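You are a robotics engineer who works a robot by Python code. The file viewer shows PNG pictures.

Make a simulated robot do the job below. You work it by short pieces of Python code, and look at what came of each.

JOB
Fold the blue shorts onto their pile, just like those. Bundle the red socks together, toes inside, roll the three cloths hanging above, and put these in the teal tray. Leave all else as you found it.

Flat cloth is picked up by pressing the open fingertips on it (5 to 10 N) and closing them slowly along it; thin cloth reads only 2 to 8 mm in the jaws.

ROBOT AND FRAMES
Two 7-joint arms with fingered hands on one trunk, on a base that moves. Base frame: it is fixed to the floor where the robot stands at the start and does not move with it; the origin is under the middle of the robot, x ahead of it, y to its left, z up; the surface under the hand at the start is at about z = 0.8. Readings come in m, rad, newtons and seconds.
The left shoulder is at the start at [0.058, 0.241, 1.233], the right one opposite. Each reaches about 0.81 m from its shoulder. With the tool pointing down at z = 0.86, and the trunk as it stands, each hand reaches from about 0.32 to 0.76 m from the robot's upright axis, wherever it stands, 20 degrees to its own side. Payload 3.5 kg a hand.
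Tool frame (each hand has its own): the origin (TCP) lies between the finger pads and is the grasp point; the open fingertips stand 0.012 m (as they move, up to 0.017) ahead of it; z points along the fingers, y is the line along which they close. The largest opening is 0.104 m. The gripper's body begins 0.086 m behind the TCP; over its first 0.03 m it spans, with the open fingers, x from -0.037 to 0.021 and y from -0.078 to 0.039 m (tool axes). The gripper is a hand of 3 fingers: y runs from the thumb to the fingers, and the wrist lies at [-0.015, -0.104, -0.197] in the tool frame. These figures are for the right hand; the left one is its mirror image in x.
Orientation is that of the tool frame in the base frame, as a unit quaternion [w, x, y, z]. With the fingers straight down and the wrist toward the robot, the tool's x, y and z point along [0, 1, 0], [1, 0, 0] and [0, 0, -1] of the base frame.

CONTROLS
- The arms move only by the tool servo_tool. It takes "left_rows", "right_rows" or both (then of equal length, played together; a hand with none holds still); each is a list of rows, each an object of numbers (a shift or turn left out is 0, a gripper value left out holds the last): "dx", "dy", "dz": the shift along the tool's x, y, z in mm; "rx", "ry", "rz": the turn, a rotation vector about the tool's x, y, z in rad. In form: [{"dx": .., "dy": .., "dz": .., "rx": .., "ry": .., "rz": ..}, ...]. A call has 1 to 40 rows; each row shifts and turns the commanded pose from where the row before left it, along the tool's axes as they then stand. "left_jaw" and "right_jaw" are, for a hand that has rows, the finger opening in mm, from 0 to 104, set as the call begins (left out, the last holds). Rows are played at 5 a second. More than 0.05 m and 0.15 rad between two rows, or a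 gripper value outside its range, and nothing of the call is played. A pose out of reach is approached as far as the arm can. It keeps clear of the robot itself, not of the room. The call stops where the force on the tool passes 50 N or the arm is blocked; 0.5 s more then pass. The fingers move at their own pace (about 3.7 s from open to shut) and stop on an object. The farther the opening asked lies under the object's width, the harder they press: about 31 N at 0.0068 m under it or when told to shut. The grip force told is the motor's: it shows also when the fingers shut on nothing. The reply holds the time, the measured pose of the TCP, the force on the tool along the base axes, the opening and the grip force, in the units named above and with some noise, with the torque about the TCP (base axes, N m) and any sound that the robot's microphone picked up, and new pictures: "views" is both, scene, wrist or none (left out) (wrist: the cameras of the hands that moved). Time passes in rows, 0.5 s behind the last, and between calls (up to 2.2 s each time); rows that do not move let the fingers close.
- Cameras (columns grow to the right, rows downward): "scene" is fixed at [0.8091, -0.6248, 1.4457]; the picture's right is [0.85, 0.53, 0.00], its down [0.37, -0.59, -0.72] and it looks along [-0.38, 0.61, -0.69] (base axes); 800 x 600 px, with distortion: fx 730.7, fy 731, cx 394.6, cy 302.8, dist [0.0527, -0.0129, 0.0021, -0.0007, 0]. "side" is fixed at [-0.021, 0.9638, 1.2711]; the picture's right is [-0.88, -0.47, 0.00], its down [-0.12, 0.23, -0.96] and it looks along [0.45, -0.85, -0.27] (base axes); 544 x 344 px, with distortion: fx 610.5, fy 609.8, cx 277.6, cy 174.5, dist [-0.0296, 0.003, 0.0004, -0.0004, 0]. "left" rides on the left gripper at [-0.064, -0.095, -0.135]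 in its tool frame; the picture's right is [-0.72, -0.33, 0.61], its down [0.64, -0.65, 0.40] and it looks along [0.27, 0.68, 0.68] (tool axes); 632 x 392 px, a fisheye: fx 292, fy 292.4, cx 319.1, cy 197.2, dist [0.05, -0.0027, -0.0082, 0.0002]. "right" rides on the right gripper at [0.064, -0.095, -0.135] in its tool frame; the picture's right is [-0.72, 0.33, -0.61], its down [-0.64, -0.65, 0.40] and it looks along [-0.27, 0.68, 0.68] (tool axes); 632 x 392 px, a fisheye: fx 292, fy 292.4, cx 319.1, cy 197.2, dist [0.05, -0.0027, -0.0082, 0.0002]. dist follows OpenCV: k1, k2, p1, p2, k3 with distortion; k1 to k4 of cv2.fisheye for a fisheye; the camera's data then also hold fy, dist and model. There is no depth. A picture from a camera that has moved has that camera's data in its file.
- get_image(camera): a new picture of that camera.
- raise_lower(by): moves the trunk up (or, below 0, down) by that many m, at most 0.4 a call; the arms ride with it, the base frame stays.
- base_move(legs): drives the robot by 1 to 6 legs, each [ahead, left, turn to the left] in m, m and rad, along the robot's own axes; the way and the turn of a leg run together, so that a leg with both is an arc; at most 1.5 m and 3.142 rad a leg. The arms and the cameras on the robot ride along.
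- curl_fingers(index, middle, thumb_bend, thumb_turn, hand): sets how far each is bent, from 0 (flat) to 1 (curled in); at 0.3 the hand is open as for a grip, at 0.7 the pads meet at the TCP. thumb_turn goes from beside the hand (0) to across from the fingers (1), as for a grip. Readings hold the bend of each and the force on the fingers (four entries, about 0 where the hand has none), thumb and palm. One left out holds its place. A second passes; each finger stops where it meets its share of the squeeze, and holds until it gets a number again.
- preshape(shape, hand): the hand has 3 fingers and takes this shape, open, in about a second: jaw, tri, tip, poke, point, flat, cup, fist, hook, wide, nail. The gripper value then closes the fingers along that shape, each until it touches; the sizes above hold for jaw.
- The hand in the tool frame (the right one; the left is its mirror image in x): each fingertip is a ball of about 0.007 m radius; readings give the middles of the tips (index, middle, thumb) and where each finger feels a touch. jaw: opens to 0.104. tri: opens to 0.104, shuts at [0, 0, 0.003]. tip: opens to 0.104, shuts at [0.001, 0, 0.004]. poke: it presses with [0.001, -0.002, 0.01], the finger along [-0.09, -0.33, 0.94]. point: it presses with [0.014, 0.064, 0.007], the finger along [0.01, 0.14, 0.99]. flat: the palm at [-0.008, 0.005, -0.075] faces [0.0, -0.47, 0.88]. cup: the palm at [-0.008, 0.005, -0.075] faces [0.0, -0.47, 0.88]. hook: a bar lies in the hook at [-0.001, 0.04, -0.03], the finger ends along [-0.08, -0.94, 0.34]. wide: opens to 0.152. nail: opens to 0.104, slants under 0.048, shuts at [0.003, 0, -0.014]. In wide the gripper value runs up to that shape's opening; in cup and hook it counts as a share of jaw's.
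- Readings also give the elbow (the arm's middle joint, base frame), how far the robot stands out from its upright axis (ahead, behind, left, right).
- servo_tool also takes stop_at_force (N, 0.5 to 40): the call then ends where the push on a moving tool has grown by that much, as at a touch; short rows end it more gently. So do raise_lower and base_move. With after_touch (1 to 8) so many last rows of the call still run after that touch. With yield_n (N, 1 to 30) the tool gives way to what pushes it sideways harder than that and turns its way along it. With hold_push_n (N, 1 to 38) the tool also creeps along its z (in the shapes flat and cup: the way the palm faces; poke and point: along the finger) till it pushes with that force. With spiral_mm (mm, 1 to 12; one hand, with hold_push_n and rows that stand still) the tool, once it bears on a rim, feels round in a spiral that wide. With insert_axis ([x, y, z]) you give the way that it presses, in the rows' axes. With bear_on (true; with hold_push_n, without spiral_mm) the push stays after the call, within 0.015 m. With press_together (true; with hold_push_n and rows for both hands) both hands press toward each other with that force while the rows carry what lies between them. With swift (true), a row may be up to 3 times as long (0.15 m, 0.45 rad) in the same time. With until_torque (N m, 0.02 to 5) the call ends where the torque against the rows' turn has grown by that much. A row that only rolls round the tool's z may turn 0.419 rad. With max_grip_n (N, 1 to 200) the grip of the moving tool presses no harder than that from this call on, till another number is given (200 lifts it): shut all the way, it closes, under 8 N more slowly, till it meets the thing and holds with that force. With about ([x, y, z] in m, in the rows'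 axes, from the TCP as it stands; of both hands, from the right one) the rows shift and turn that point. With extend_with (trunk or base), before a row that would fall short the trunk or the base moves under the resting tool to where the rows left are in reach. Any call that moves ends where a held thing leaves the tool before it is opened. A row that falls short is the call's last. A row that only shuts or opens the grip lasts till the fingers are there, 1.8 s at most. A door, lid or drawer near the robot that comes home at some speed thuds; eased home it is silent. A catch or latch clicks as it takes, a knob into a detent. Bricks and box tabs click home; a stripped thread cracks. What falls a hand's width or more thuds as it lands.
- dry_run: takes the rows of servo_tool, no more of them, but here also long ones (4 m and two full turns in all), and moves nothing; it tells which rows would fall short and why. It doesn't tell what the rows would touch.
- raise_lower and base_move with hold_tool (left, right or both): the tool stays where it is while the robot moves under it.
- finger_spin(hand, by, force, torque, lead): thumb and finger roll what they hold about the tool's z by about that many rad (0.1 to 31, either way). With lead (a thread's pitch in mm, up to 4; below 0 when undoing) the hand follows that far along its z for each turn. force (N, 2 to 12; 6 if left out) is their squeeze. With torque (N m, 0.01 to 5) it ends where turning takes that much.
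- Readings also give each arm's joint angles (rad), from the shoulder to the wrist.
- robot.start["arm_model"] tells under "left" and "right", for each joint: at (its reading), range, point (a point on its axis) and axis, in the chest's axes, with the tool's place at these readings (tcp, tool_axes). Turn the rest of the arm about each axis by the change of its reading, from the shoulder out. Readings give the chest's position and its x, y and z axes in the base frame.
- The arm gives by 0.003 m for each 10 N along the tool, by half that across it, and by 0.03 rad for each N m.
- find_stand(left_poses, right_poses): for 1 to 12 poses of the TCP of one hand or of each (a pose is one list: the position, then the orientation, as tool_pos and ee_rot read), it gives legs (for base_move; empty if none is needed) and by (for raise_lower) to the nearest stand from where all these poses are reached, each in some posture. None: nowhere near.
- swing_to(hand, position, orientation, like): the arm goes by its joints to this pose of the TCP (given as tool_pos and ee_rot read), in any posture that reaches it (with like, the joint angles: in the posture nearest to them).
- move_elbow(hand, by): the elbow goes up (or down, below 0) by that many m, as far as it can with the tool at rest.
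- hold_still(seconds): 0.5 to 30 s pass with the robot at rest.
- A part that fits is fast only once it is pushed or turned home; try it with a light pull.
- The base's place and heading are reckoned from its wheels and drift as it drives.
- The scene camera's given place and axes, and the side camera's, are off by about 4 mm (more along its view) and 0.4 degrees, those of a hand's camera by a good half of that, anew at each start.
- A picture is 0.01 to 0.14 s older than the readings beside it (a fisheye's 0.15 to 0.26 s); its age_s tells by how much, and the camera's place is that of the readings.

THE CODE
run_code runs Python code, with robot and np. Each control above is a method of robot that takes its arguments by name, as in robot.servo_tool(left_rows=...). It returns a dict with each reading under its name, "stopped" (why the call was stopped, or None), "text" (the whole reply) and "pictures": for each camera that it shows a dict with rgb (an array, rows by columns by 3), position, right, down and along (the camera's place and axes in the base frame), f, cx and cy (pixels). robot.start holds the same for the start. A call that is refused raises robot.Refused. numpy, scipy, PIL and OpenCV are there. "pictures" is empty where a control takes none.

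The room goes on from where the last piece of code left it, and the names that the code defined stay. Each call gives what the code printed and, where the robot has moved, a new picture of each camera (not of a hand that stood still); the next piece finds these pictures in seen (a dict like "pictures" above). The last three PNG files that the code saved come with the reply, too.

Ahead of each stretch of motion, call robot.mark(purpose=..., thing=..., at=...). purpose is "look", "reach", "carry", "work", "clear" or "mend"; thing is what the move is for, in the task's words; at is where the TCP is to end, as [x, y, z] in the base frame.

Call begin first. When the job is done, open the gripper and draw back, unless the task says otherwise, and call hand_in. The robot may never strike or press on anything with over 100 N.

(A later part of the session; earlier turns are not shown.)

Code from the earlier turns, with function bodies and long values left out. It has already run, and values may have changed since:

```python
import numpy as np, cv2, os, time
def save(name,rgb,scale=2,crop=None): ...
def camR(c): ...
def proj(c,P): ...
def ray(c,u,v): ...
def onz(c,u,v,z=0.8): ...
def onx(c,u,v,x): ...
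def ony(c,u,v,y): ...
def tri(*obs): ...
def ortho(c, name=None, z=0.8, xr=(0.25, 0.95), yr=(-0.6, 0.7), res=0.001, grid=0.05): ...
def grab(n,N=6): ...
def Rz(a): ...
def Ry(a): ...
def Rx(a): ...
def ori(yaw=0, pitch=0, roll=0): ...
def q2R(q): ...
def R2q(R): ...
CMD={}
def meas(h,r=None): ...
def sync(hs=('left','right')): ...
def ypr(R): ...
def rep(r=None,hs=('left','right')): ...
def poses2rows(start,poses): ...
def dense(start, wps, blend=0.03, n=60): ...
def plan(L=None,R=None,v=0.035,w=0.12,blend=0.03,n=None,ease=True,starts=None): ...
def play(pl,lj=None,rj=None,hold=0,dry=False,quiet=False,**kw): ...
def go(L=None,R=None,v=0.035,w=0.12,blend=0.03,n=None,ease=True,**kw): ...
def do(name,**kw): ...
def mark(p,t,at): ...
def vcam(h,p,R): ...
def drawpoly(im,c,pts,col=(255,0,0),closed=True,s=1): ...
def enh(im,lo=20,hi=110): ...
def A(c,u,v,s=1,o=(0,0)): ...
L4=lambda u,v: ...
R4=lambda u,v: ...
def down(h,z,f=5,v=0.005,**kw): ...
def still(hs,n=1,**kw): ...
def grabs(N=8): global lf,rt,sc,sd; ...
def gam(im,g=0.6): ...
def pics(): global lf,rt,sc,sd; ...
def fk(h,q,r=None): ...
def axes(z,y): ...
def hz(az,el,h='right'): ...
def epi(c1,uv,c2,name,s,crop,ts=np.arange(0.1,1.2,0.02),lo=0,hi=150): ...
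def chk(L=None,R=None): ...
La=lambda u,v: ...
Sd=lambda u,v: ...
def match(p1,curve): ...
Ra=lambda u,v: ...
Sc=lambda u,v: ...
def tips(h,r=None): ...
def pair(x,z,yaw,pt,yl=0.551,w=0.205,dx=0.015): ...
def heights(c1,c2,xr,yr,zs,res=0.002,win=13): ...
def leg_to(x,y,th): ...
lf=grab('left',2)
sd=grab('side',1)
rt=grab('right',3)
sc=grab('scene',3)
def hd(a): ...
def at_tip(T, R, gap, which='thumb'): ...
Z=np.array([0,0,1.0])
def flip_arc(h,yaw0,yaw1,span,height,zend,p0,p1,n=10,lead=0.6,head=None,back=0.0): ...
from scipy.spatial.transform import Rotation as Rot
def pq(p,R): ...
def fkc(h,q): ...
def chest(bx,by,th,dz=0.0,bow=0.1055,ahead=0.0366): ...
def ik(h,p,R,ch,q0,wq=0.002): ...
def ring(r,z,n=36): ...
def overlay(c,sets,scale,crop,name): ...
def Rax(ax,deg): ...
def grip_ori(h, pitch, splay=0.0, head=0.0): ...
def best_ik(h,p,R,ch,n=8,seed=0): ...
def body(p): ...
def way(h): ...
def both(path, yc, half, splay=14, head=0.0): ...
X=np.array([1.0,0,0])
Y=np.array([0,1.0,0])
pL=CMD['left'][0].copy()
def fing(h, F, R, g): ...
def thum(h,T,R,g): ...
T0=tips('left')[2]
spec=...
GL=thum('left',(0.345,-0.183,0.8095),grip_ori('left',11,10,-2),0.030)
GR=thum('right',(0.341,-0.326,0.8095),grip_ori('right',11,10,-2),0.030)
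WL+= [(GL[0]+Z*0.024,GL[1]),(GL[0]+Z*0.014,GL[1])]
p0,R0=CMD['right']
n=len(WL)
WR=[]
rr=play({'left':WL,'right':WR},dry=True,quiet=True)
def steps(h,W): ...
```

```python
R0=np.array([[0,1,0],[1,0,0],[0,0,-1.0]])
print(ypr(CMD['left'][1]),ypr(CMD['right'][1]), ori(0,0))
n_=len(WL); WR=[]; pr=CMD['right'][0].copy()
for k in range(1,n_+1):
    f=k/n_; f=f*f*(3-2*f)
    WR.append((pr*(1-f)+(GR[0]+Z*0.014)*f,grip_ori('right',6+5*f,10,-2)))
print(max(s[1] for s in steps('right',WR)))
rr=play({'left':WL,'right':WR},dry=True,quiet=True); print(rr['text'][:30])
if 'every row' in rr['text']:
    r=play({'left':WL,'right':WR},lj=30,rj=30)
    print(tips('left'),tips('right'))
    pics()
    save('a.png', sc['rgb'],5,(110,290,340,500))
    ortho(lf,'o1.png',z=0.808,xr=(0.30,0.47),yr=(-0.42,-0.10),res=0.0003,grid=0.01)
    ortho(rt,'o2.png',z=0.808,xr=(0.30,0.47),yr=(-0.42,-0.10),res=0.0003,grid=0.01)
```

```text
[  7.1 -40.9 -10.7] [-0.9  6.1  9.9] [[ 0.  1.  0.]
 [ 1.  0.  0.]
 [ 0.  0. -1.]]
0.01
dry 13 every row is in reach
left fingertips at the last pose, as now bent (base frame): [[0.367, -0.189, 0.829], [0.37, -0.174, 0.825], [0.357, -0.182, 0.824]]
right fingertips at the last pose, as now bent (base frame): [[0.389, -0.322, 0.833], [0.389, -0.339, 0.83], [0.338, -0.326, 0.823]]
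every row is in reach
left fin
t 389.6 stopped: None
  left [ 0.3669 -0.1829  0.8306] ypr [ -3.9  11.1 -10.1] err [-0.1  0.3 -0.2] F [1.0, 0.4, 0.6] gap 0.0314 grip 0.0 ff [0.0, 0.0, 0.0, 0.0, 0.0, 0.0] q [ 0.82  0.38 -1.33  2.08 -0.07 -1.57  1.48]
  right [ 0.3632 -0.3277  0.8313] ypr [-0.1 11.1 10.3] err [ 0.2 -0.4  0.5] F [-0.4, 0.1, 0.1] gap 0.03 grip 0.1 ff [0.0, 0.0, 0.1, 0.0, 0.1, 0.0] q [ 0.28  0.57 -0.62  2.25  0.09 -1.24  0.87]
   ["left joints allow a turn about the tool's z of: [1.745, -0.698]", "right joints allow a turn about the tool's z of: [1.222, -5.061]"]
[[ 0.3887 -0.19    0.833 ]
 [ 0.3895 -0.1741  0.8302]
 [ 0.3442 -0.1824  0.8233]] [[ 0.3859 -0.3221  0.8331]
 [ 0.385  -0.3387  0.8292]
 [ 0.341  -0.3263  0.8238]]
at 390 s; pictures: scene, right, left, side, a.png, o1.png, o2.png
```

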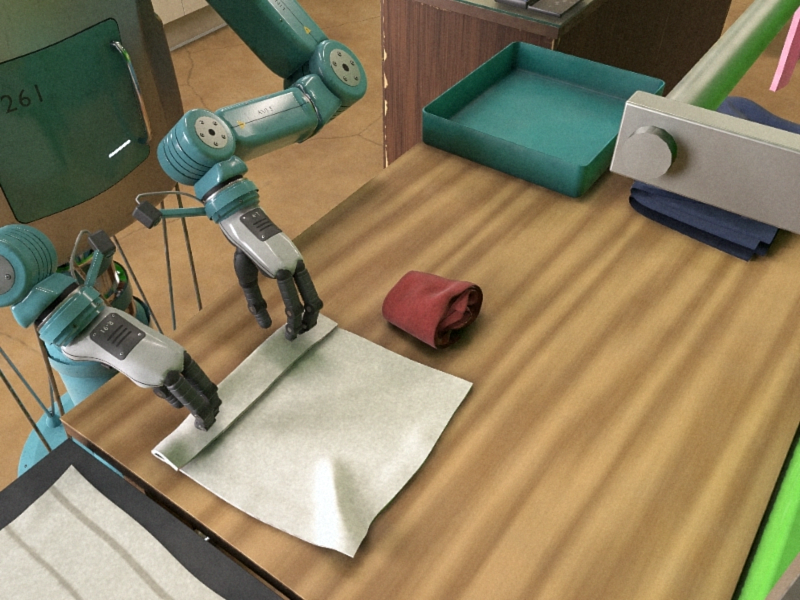

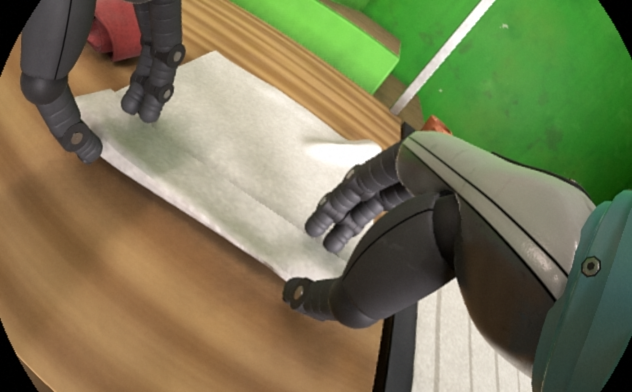

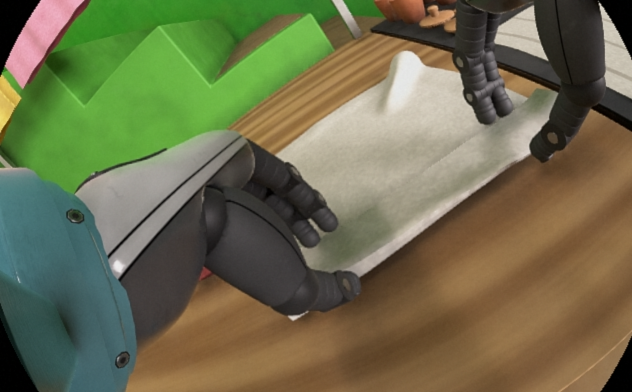

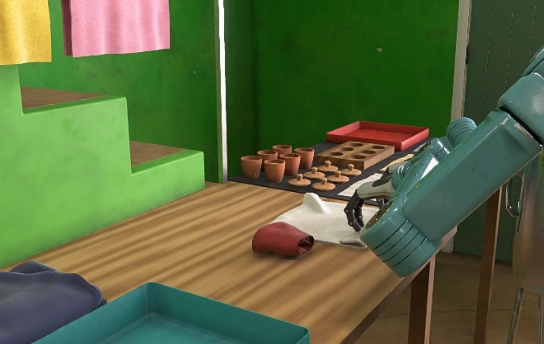

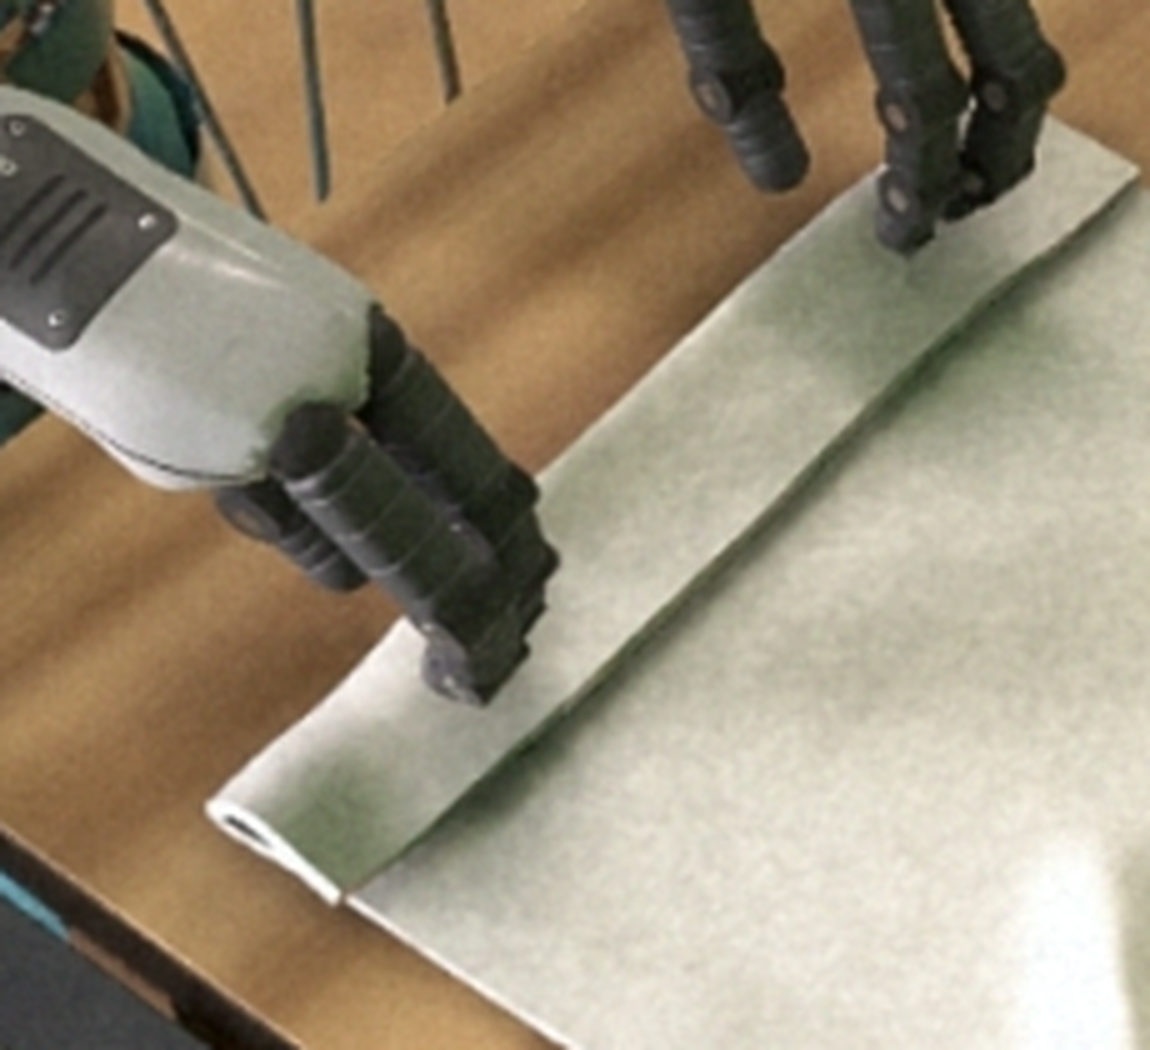

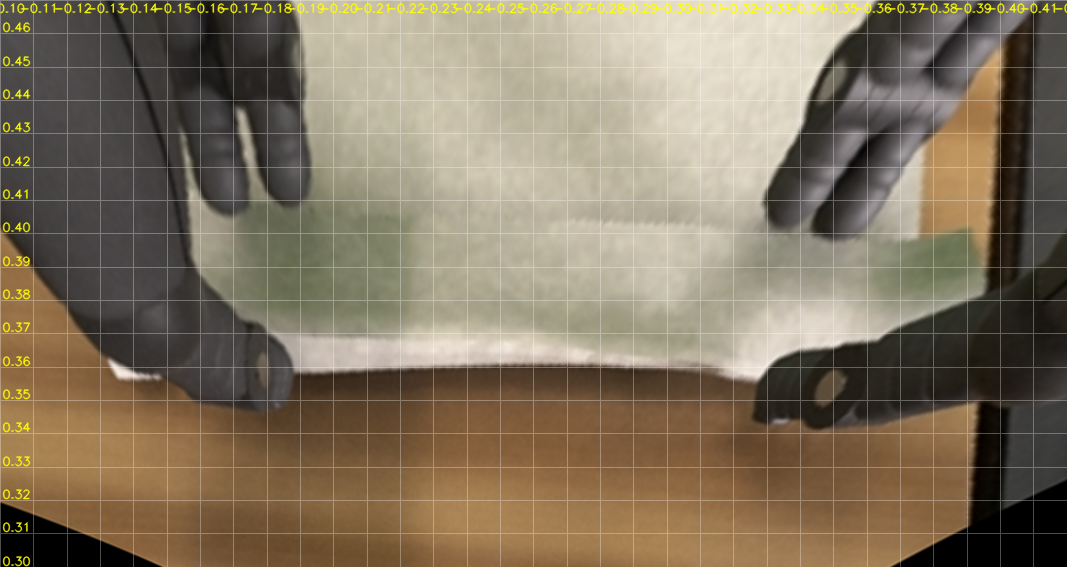

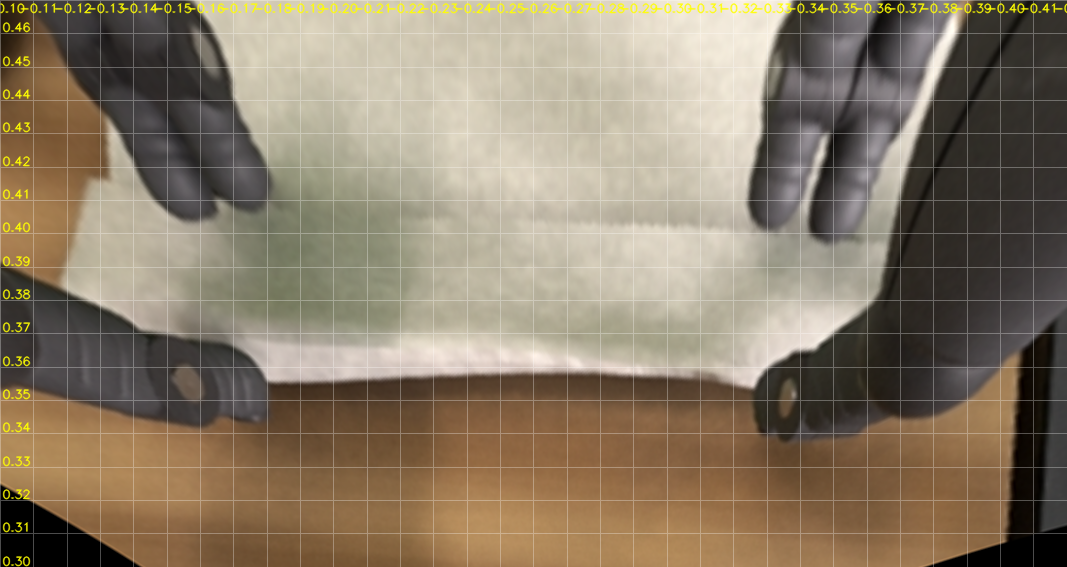

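```python
HH=('left','right')
print(r['left_elbow'],r['right_elbow'])
GL=thum('left',(0.343,-0.183,0.8095),grip_ori('left',10,10,-2),0.030)
GR=thum('right',(0.341,-0.326,0.8095),grip_ori('right',10,10,-2),0.030)
r=play(plan(L=[GL],R=[GR],v=0.007),quiet=True)
r=still(HH,2,hold_push_n=4)
print(tips('left'),tips('right'))
def scoop(g0,pitches,splay=10,head=-2,gend=0.004,rate=0.0056):
    sync()
    W={}
    for h in HH:
        F=tips(h)[:2].mean(0); W[h]=[]
        off=CMD[h][0]-fing(h,F,CMD[h][1],g0)[0]
        for k,pt in enumerate(pitches,1):
            g=max(gend,g0-rate*(k-0.2))
            p,R=fing(h,F,grip_ori(h,pt,splay,head),g); W[h].append((p+off,R))
    return W
pics()
save('a.png', sc['rgb'],5,(110,290,340,500))
```

```text
[0.212, 0.147, 0.953] [0.025, -0.555, 0.921]
t 391.6 stopped: None
  left [ 0.3647 -0.1833  0.8164] ypr [ -3.8  10.3 -10.1] err [-0.4 -0.  -0. ] F [-0.4, 0.7, 3.6] gap 0.0311 grip 0.1 ff [0.0, 0.0, 0.0, 0.0, 2.1, 0.1] q [ 0.79  0.38 -1.34  2.04 -0.08 -1.53  1.49]
  right [ 0.3639 -0.3275  0.8159] ypr [-0.2 10.2 10. ] err [ 0.8 -0.2 -0.5] F [-0.6, -0.2, 3.4] gap 0.0303 grip 0.2 ff [0.1, 0.0, 0.1, 0.0, 1.7, 0.0] q [ 0.28  0.56 -0.63  2.2   0.08 -1.21  0.87]
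   ["left joints allow a turn about the tool's z of: [1.745, -0.873]", "right joints allow a turn about the tool's z of: [1.396, -4.887]"]
[[ 0.3865 -0.1904  0.8185]
 [ 0.3883 -0.1739  0.8145]
 [ 0.3425 -0.1828  0.8092]] [[ 0.3866 -0.3218  0.8174]
 [ 0.3857 -0.3384  0.8136]
 [ 0.3416 -0.3262  0.8087]]
at 392 s; pictures: scene, right, left, side, a.png
```

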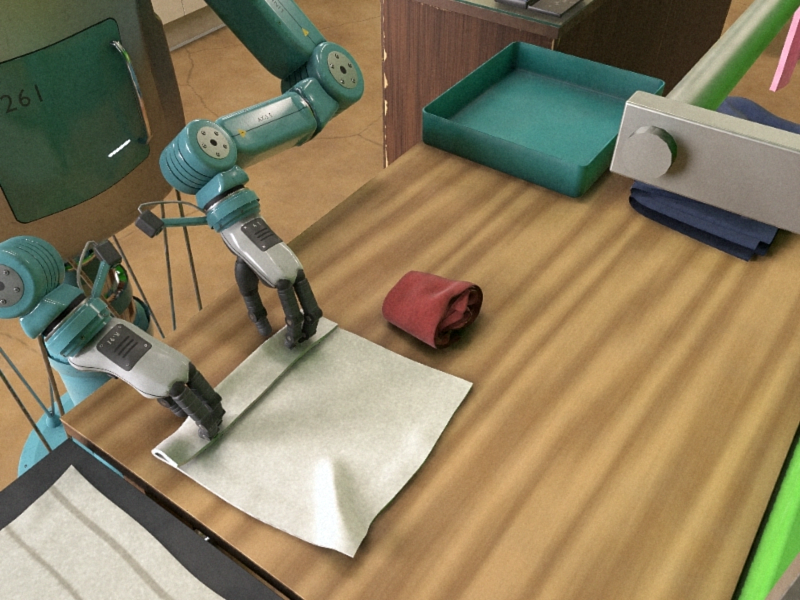

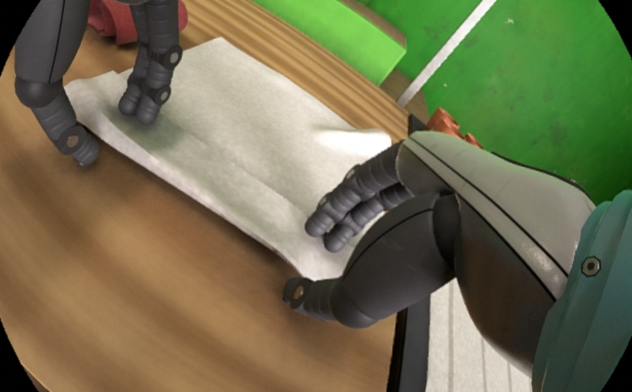

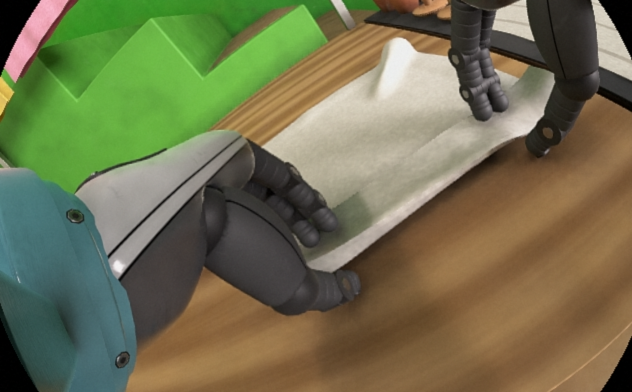

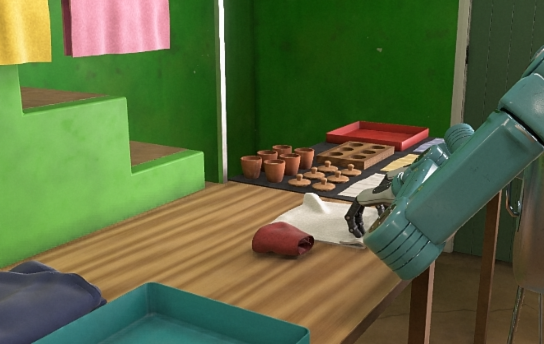

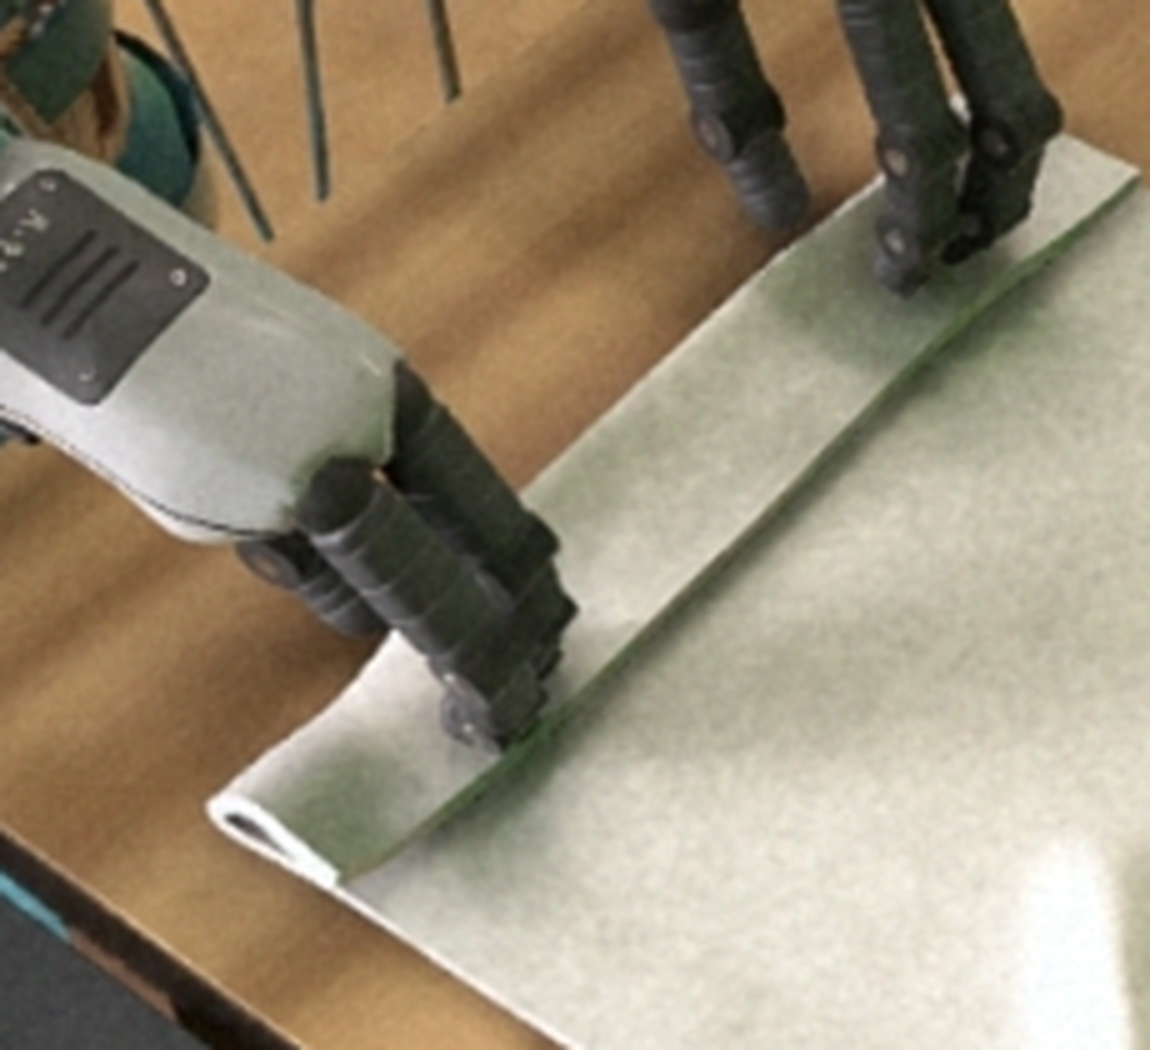

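```python
W=scoop(0.030,[11,13,13,9,3,-3,-8])
mark('work','white cloth',W['right'][-1][0])
r=play(W,lj=0,rj=0,hold_push_n=4)
print(tips('left'),tips('right')); print(r['left_fingertips'],r['right_fingertips'])
pics()
save('a.png', sc['rgb'],5,(110,290,340,500))
save('b.png', lf['rgb'],3,(230,40,620,340))
```

```text
t 393.6 stopped: None
  left [ 0.3796 -0.1836  0.8193] ypr [-0.7 -8.1 -9.8] err [ 0.8  0.2 -2.2] F [0.9, -0.1, 3.3] gap 0.0 grip 14.6 ff [0.1, 0.0, 0.0, 0.0, 0.1, 0.1] q [ 0.88  0.32 -1.15  1.89  0.36 -1.57  1.34]
  right [ 0.3776 -0.3271  0.8184] ypr [-3.2 -8.1  9.9] err [-0.4  0.9 -2.6] F [0.8, 0.1, 2.1] gap 0.0022 grip 14.7 ff [0.1, 0.1, 0.1, 0.1, 0.0, 0.1] q [ 0.52  0.47 -0.61  2.02  0.42 -1.52  0.78]
   ["left joints allow a turn about the tool's z of: [3.665, -1.92]", "right joints allow a turn about the tool's z of: [0.698, -3.665]"]
[[ 0.3828 -0.189   0.8153]
 [ 0.3855 -0.1741  0.8141]
 [ 0.367  -0.1845  0.8175]] [[ 0.3832 -0.3201  0.8143]
 [ 0.3782 -0.3375  0.813 ]
 [ 0.3655 -0.3271  0.8174]]
[[-0.0046, 0.0039, 0.0043], [0.0103, 0.0062, 0.0027], [-0.0007, -0.0122, 0.0037]] [[0.0065, 0.0059, 0.0045], [-0.0111, 0.0017, 0.0033], [-0.0008, -0.0118, 0.0026]]
at 394 s; pictures: scene, right, left, side, a.png, b.png
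```

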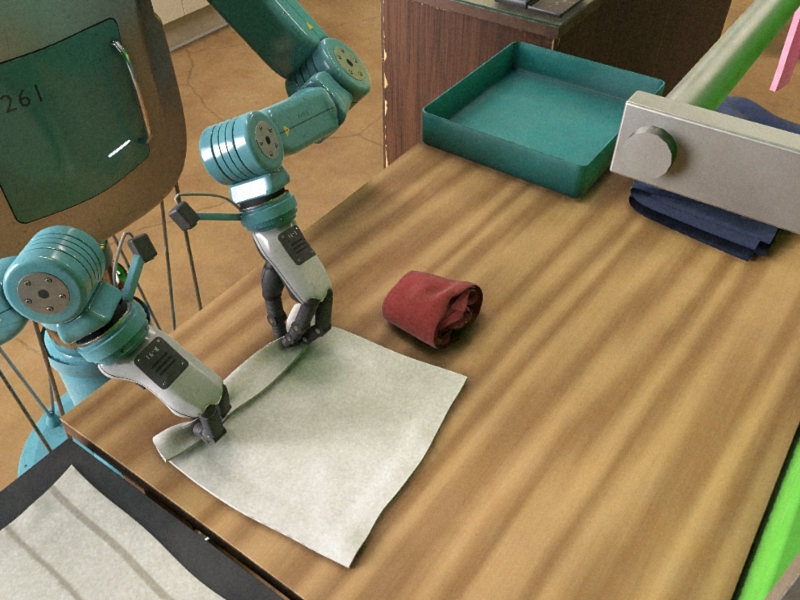

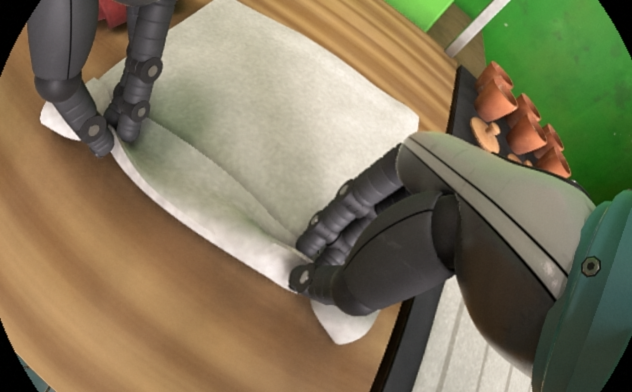

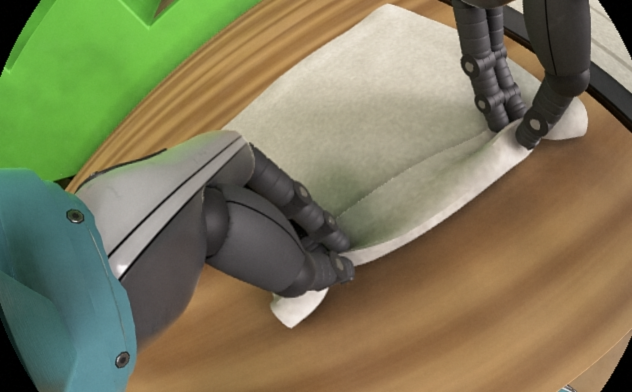

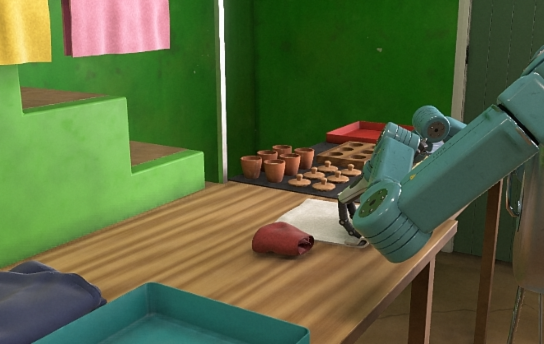

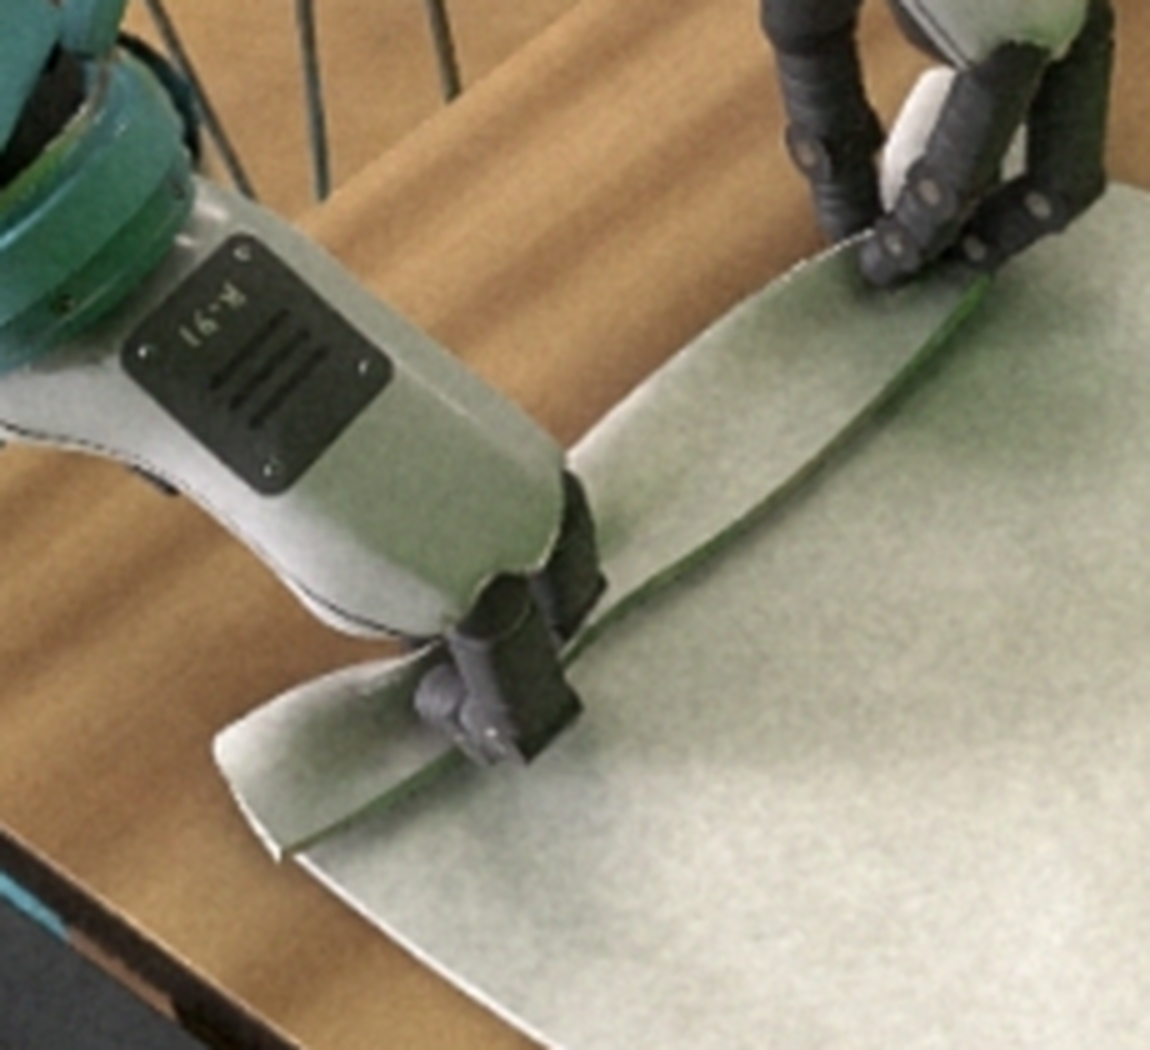

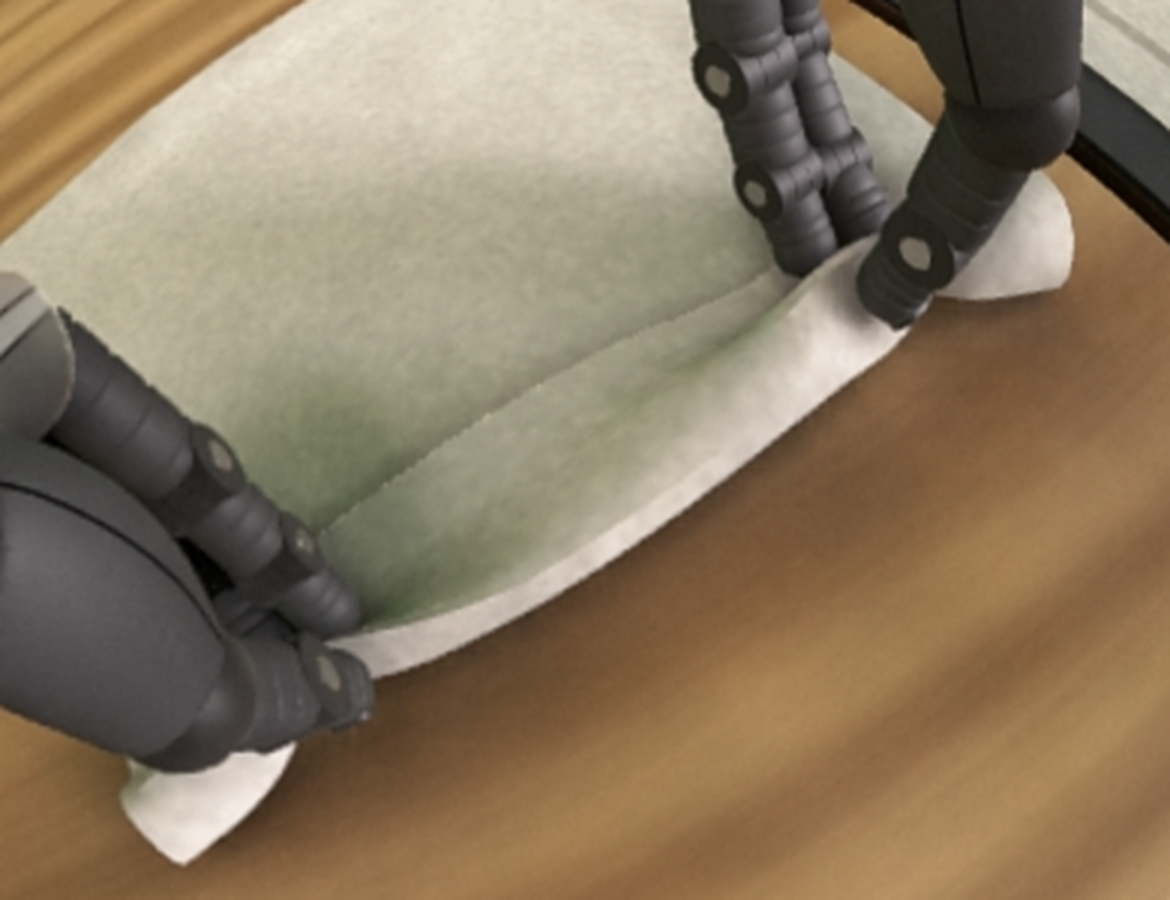

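```python
def flip2(span,height,zend,p0,p1,n=9,splay=10,head=-2,lead=0.9,x_eq=True):
    sync(); W={}
    for h in HH:
        P=CMD[h][0].copy(); z0=P[2]; W[h]=[]
        sp=span[h] if isinstance(span,dict) else span
        for k in range(1,n+1):
            s=k/n; a=np.pi*s
            x=sp*(1-np.cos(a))/2
            z=z0+(zend-z0)*s+(height-(zend-z0)/2)*np.sin(a)
            f=min(1,s/lead); f=0.5*f+0.5*f*f*(3-2*f)
            W[h].append((np.array([P[0],P[1],0])+hd(head)*x+Z*z,grip_ori(h,p0+(p1-p0)*f,splay,head)))
    return W
W=flip2(0.050,0.026,0.830,-8,-40,n=9)
rr=play(W,dry=True,quiet=True); print(rr['text'][:30])
if 'every row' in rr['text']:
    mark('work','white cloth',W['right'][-1][0])
    r=play(W)
    print(tips('left'),tips('right'))
    pics()
    save('a.png', sc['rgb'],5,(130,290,360,510))
    save('b.png', lf['rgb'],3,(230,40,620,340))
    save('c.png', sd['rgb'],10,(300,195,400,260))
```

```text
dry 9 every row is in reach
left fingertips at the last pose, as now bent (base frame): [[0.43, -0.192, 0.825], [0.432, -0.177, 0.821], [0.418, -0.186, 0.834]]
right fingertips at the last pose, as now bent (base frame): [[0.43, -0.323, 0.824], [0.426, -0.34, 0.824], [0.416, -0.328, 0.836]]
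every row is in reach
left fin
t 395.9 stopped: None
  left [ 0.4298 -0.1857  0.8285] ypr [  4.7 -40.6  -7.6] err [ 0.2 -0.4 -1.5] F [0.7, 0.3, 0.0] gap 0.0 grip 14.6 ff [0.1, 0.0, 0.0, 0.0, 0.1, 0.0] q [ 1.14  0.1  -1.    1.12  0.96 -1.63  0.97]
  right [ 0.4284 -0.3287  0.8298] ypr [ -8.6 -40.1   7.8] err [ 0.8  0.1 -0.2] F [0.4, -1.3, 0.0] gap 0.0 grip 15.0 ff [0.0, 0.0, 0.1, 0.1, 0.0, 0.0] q [ 0.97  0.22 -0.6   1.22  0.74 -1.81  0.58]
   ["left joints allow a turn about the tool's z of: [1.396, -0.698]", "right joints allow a turn about the tool's z of: [1.047, -1.222]"]
[[ 0.4304 -0.191   0.8234]
 [ 0.4297 -0.1768  0.8217]
 [ 0.4201 -0.1861  0.8333]] [[ 0.429  -0.3206  0.8266]
 [ 0.4256 -0.3379  0.8248]
 [ 0.416  -0.329   0.8353]]
at 396 s; pictures: scene, right, left, side, a.png, b.png, c.png
```

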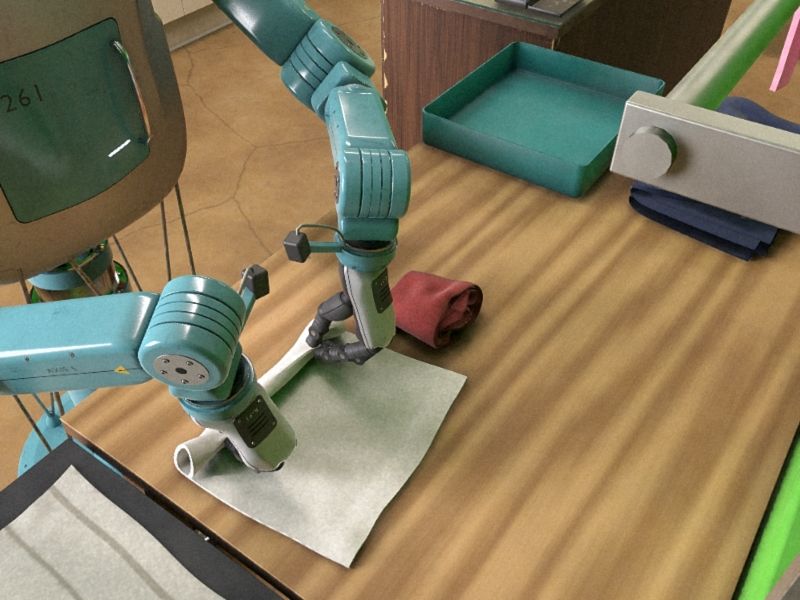

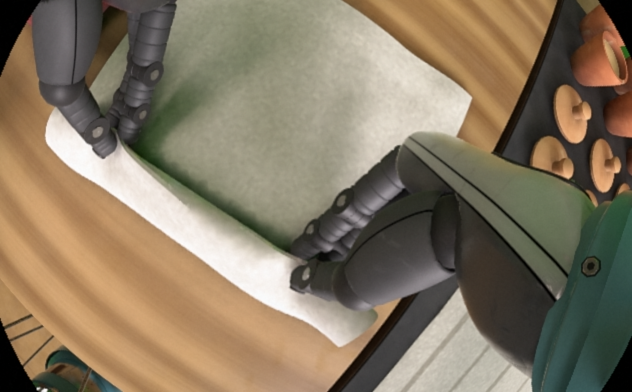

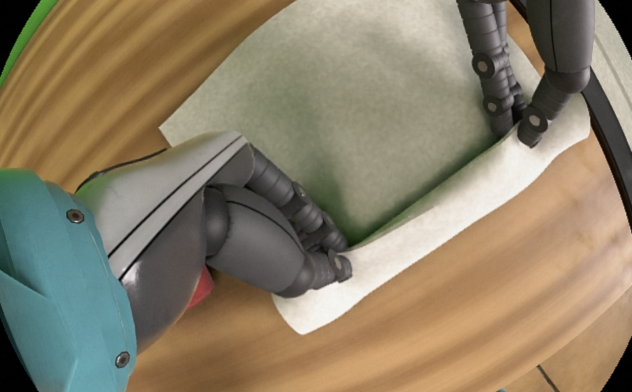

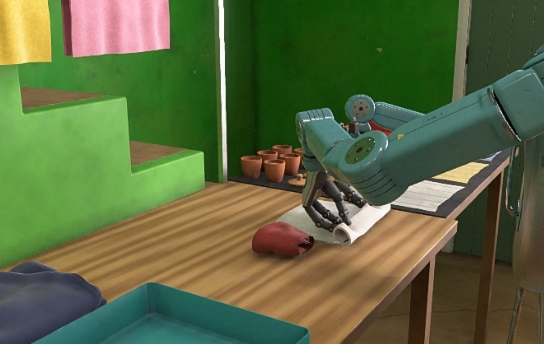

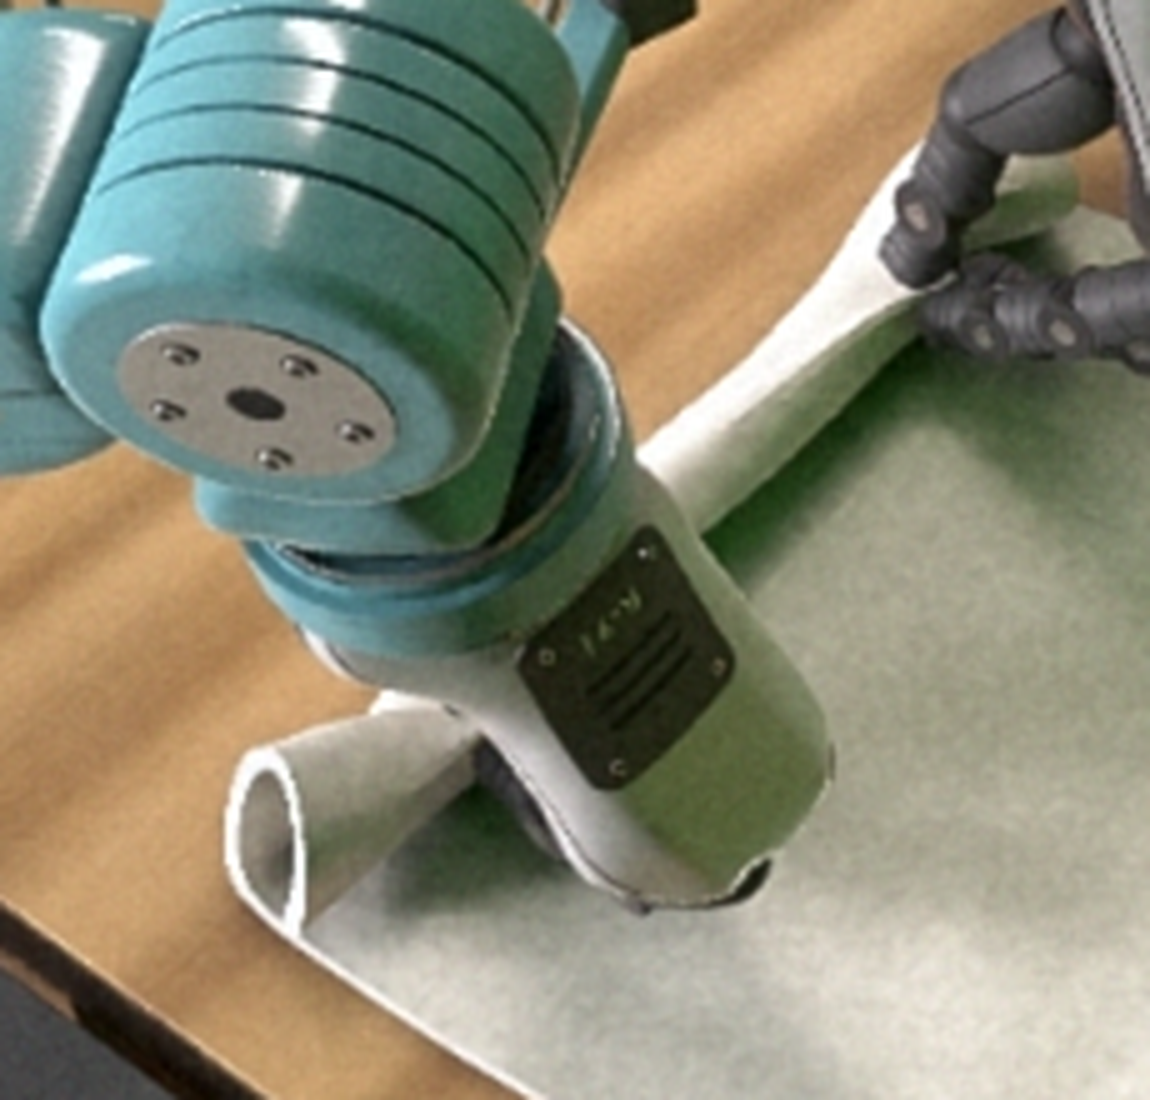

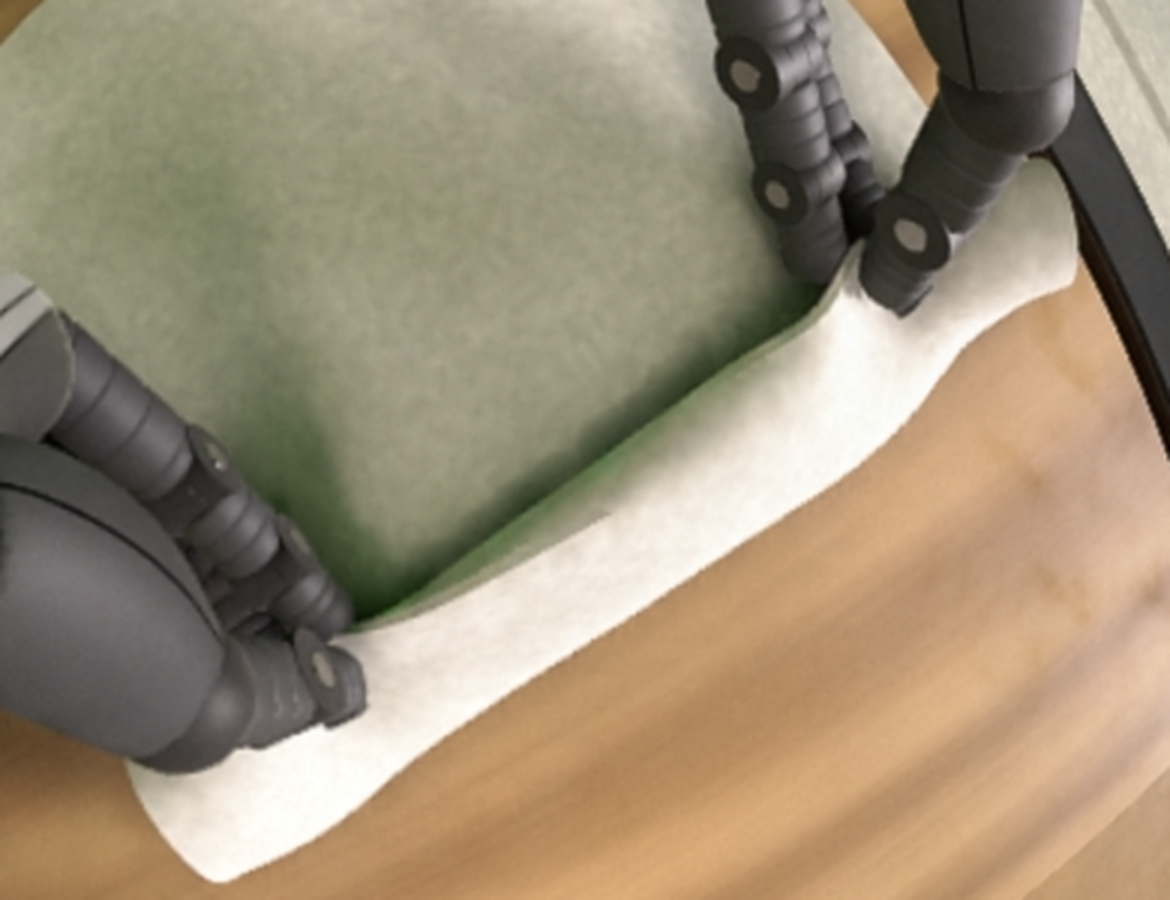

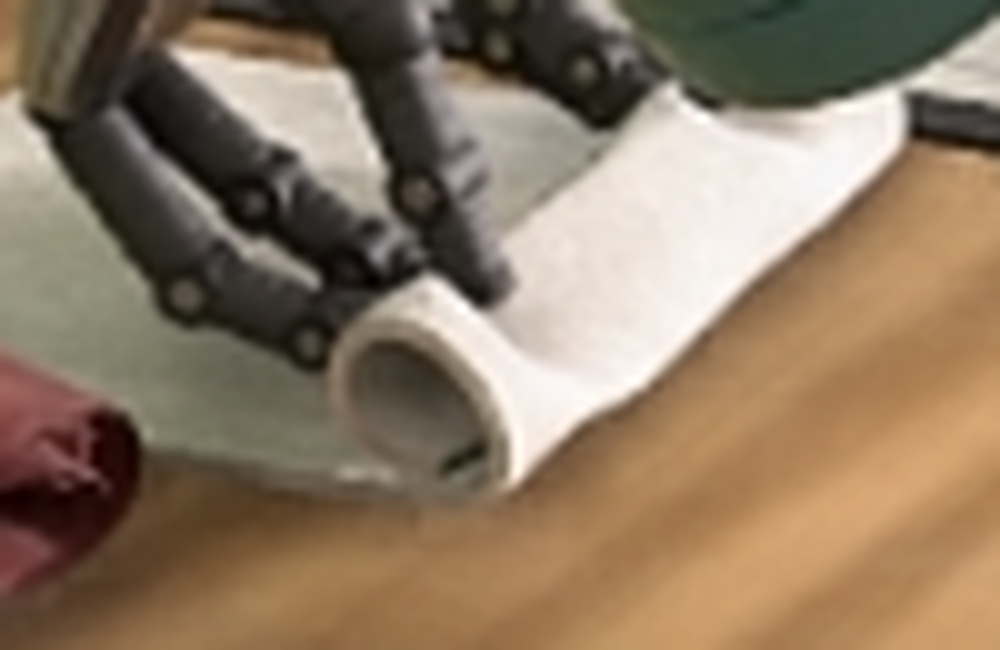

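```python
def release(xnext,g=0.034,push=0.012,splay=10,head=-2,zclear=0.856,pitch=11,hover=0.028,ys=None):
    W={}
    for h in HH:
        T0=tips(h)[2]; w=[]; u_=hd(head)
        spec=[(0.15,0.000,0.001,-36),(0.3,0.000,0.003,-30),(0.5,-0.001,0.007,-24),(0.7,-0.001,0.012,-18),(0.85,-0.001,0.017,-13),(1.0,0.000,0.022,-9),(1.0,0.007,0.027,-5)]
        for s,dz,gg,pt in spec:
            w.append(thum(h,T0+u_*s*push+Z*dz,grip_ori(h,pt,splay,head),min(gg,g)))
        T1=T0+u_*push+Z*0.007
        xn=xnext[h] if isinstance(xnext,dict) else xnext
        T2=np.array([xn,T0[1] if ys is None else ys[h],0.8095+hover])
        for s,zz,pt in ((0.03,zclear-0.004,-1),(0.2,zclear+0.002,2),(0.48,zclear+0.003,5),(0.76,zclear-0.002,8),(0.94,(zclear+T2[2])/2-0.002,10),(1.0,T2[2],pitch)):
            T=T1*(1-s)+T2*s; T[2]=zz
            w.append(thum(h,T,grip_ori(h,pt*pitch/11,splay,head),g))
        W[h]=w
    return W
def look(x0=0.34,x1=0.52,y0=-0.42,y1=-0.10,crop=(130,290,360,510),z=0.812):
    pics()
    save('a.png', sc['rgb'],5,crop)
    ortho(lf,'o1.png',z=z,xr=(x0,x1),yr=(y0,y1),res=0.0003,grid=0.01)
    ortho(rt,'o2.png',z=z,xr=(x0,x1),yr=(y0,y1),res=0.0003,grid=0.01)
W=release({'left':0.384,'right':0.381})
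print(max(s[1] for s in steps('left',W['left'])))
rr=play(W,dry=True,quiet=True); print(rr['text'][:30])
if 'every row' in rr['text']:
    mark('reach','white cloth',W['right'][-1][0])
    r=play(W,lj=34,rj=34)
    print(tips('left'),tips('right'))
    look()
```

```text
0.105
dry 13 every row is in reach
left fingertips at the last pose, as now bent (base frame): [[0.412, -0.193, 0.842], [0.413, -0.178, 0.84], [0.398, -0.187, 0.839]]
right fingertips at the last pose, as now bent (base frame): [[0.408, -0.328, 0.842], [0.408, -0.341, 0.838], [0.393, -0.334, 0.838]]
every row is in reach
left fin
t 399.2 stopped: None
  left [ 0.4078 -0.187   0.8445] ypr [ -3.6  10.8 -10. ] err [-0.2 -0.6 -0.7] F [0.5, 0.0, 0.4] gap 0.0355 grip 0.1 ff [0.1, 0.0, 0.0, 0.0, 0.0, 0.0] q [ 0.91  0.36 -1.29  1.98  0.04 -1.51  1.46]
  right [ 0.4053 -0.3313  0.8449] ypr [-0.3 11.1 10. ] err [ 0.4 -0.9 -0.3] F [-0.2, 0.2, 0.7] gap 0.034 grip 0.1 ff [0.0, 0.1, 0.0, 0.1, 0.1, 0.0] q [ 0.42  0.53 -0.61  2.13  0.17 -1.26  0.82]
   ["left joints allow a turn about the tool's z of: [1.396, -0.873]", "right joints allow a turn about the tool's z of: [1.222, -4.014]"]
[[ 0.4316 -0.1952  0.8462]
 [ 0.4324 -0.1777  0.8431]
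 [ 0.3836 -0.1867  0.8368]] [[ 0.4297 -0.3262  0.8457]
 [ 0.4295 -0.3432  0.8431]
 [ 0.381  -0.3294  0.8379]]
at 399 s; pictures: scene, right, left, side, a.png, o1.png, o2.png
```

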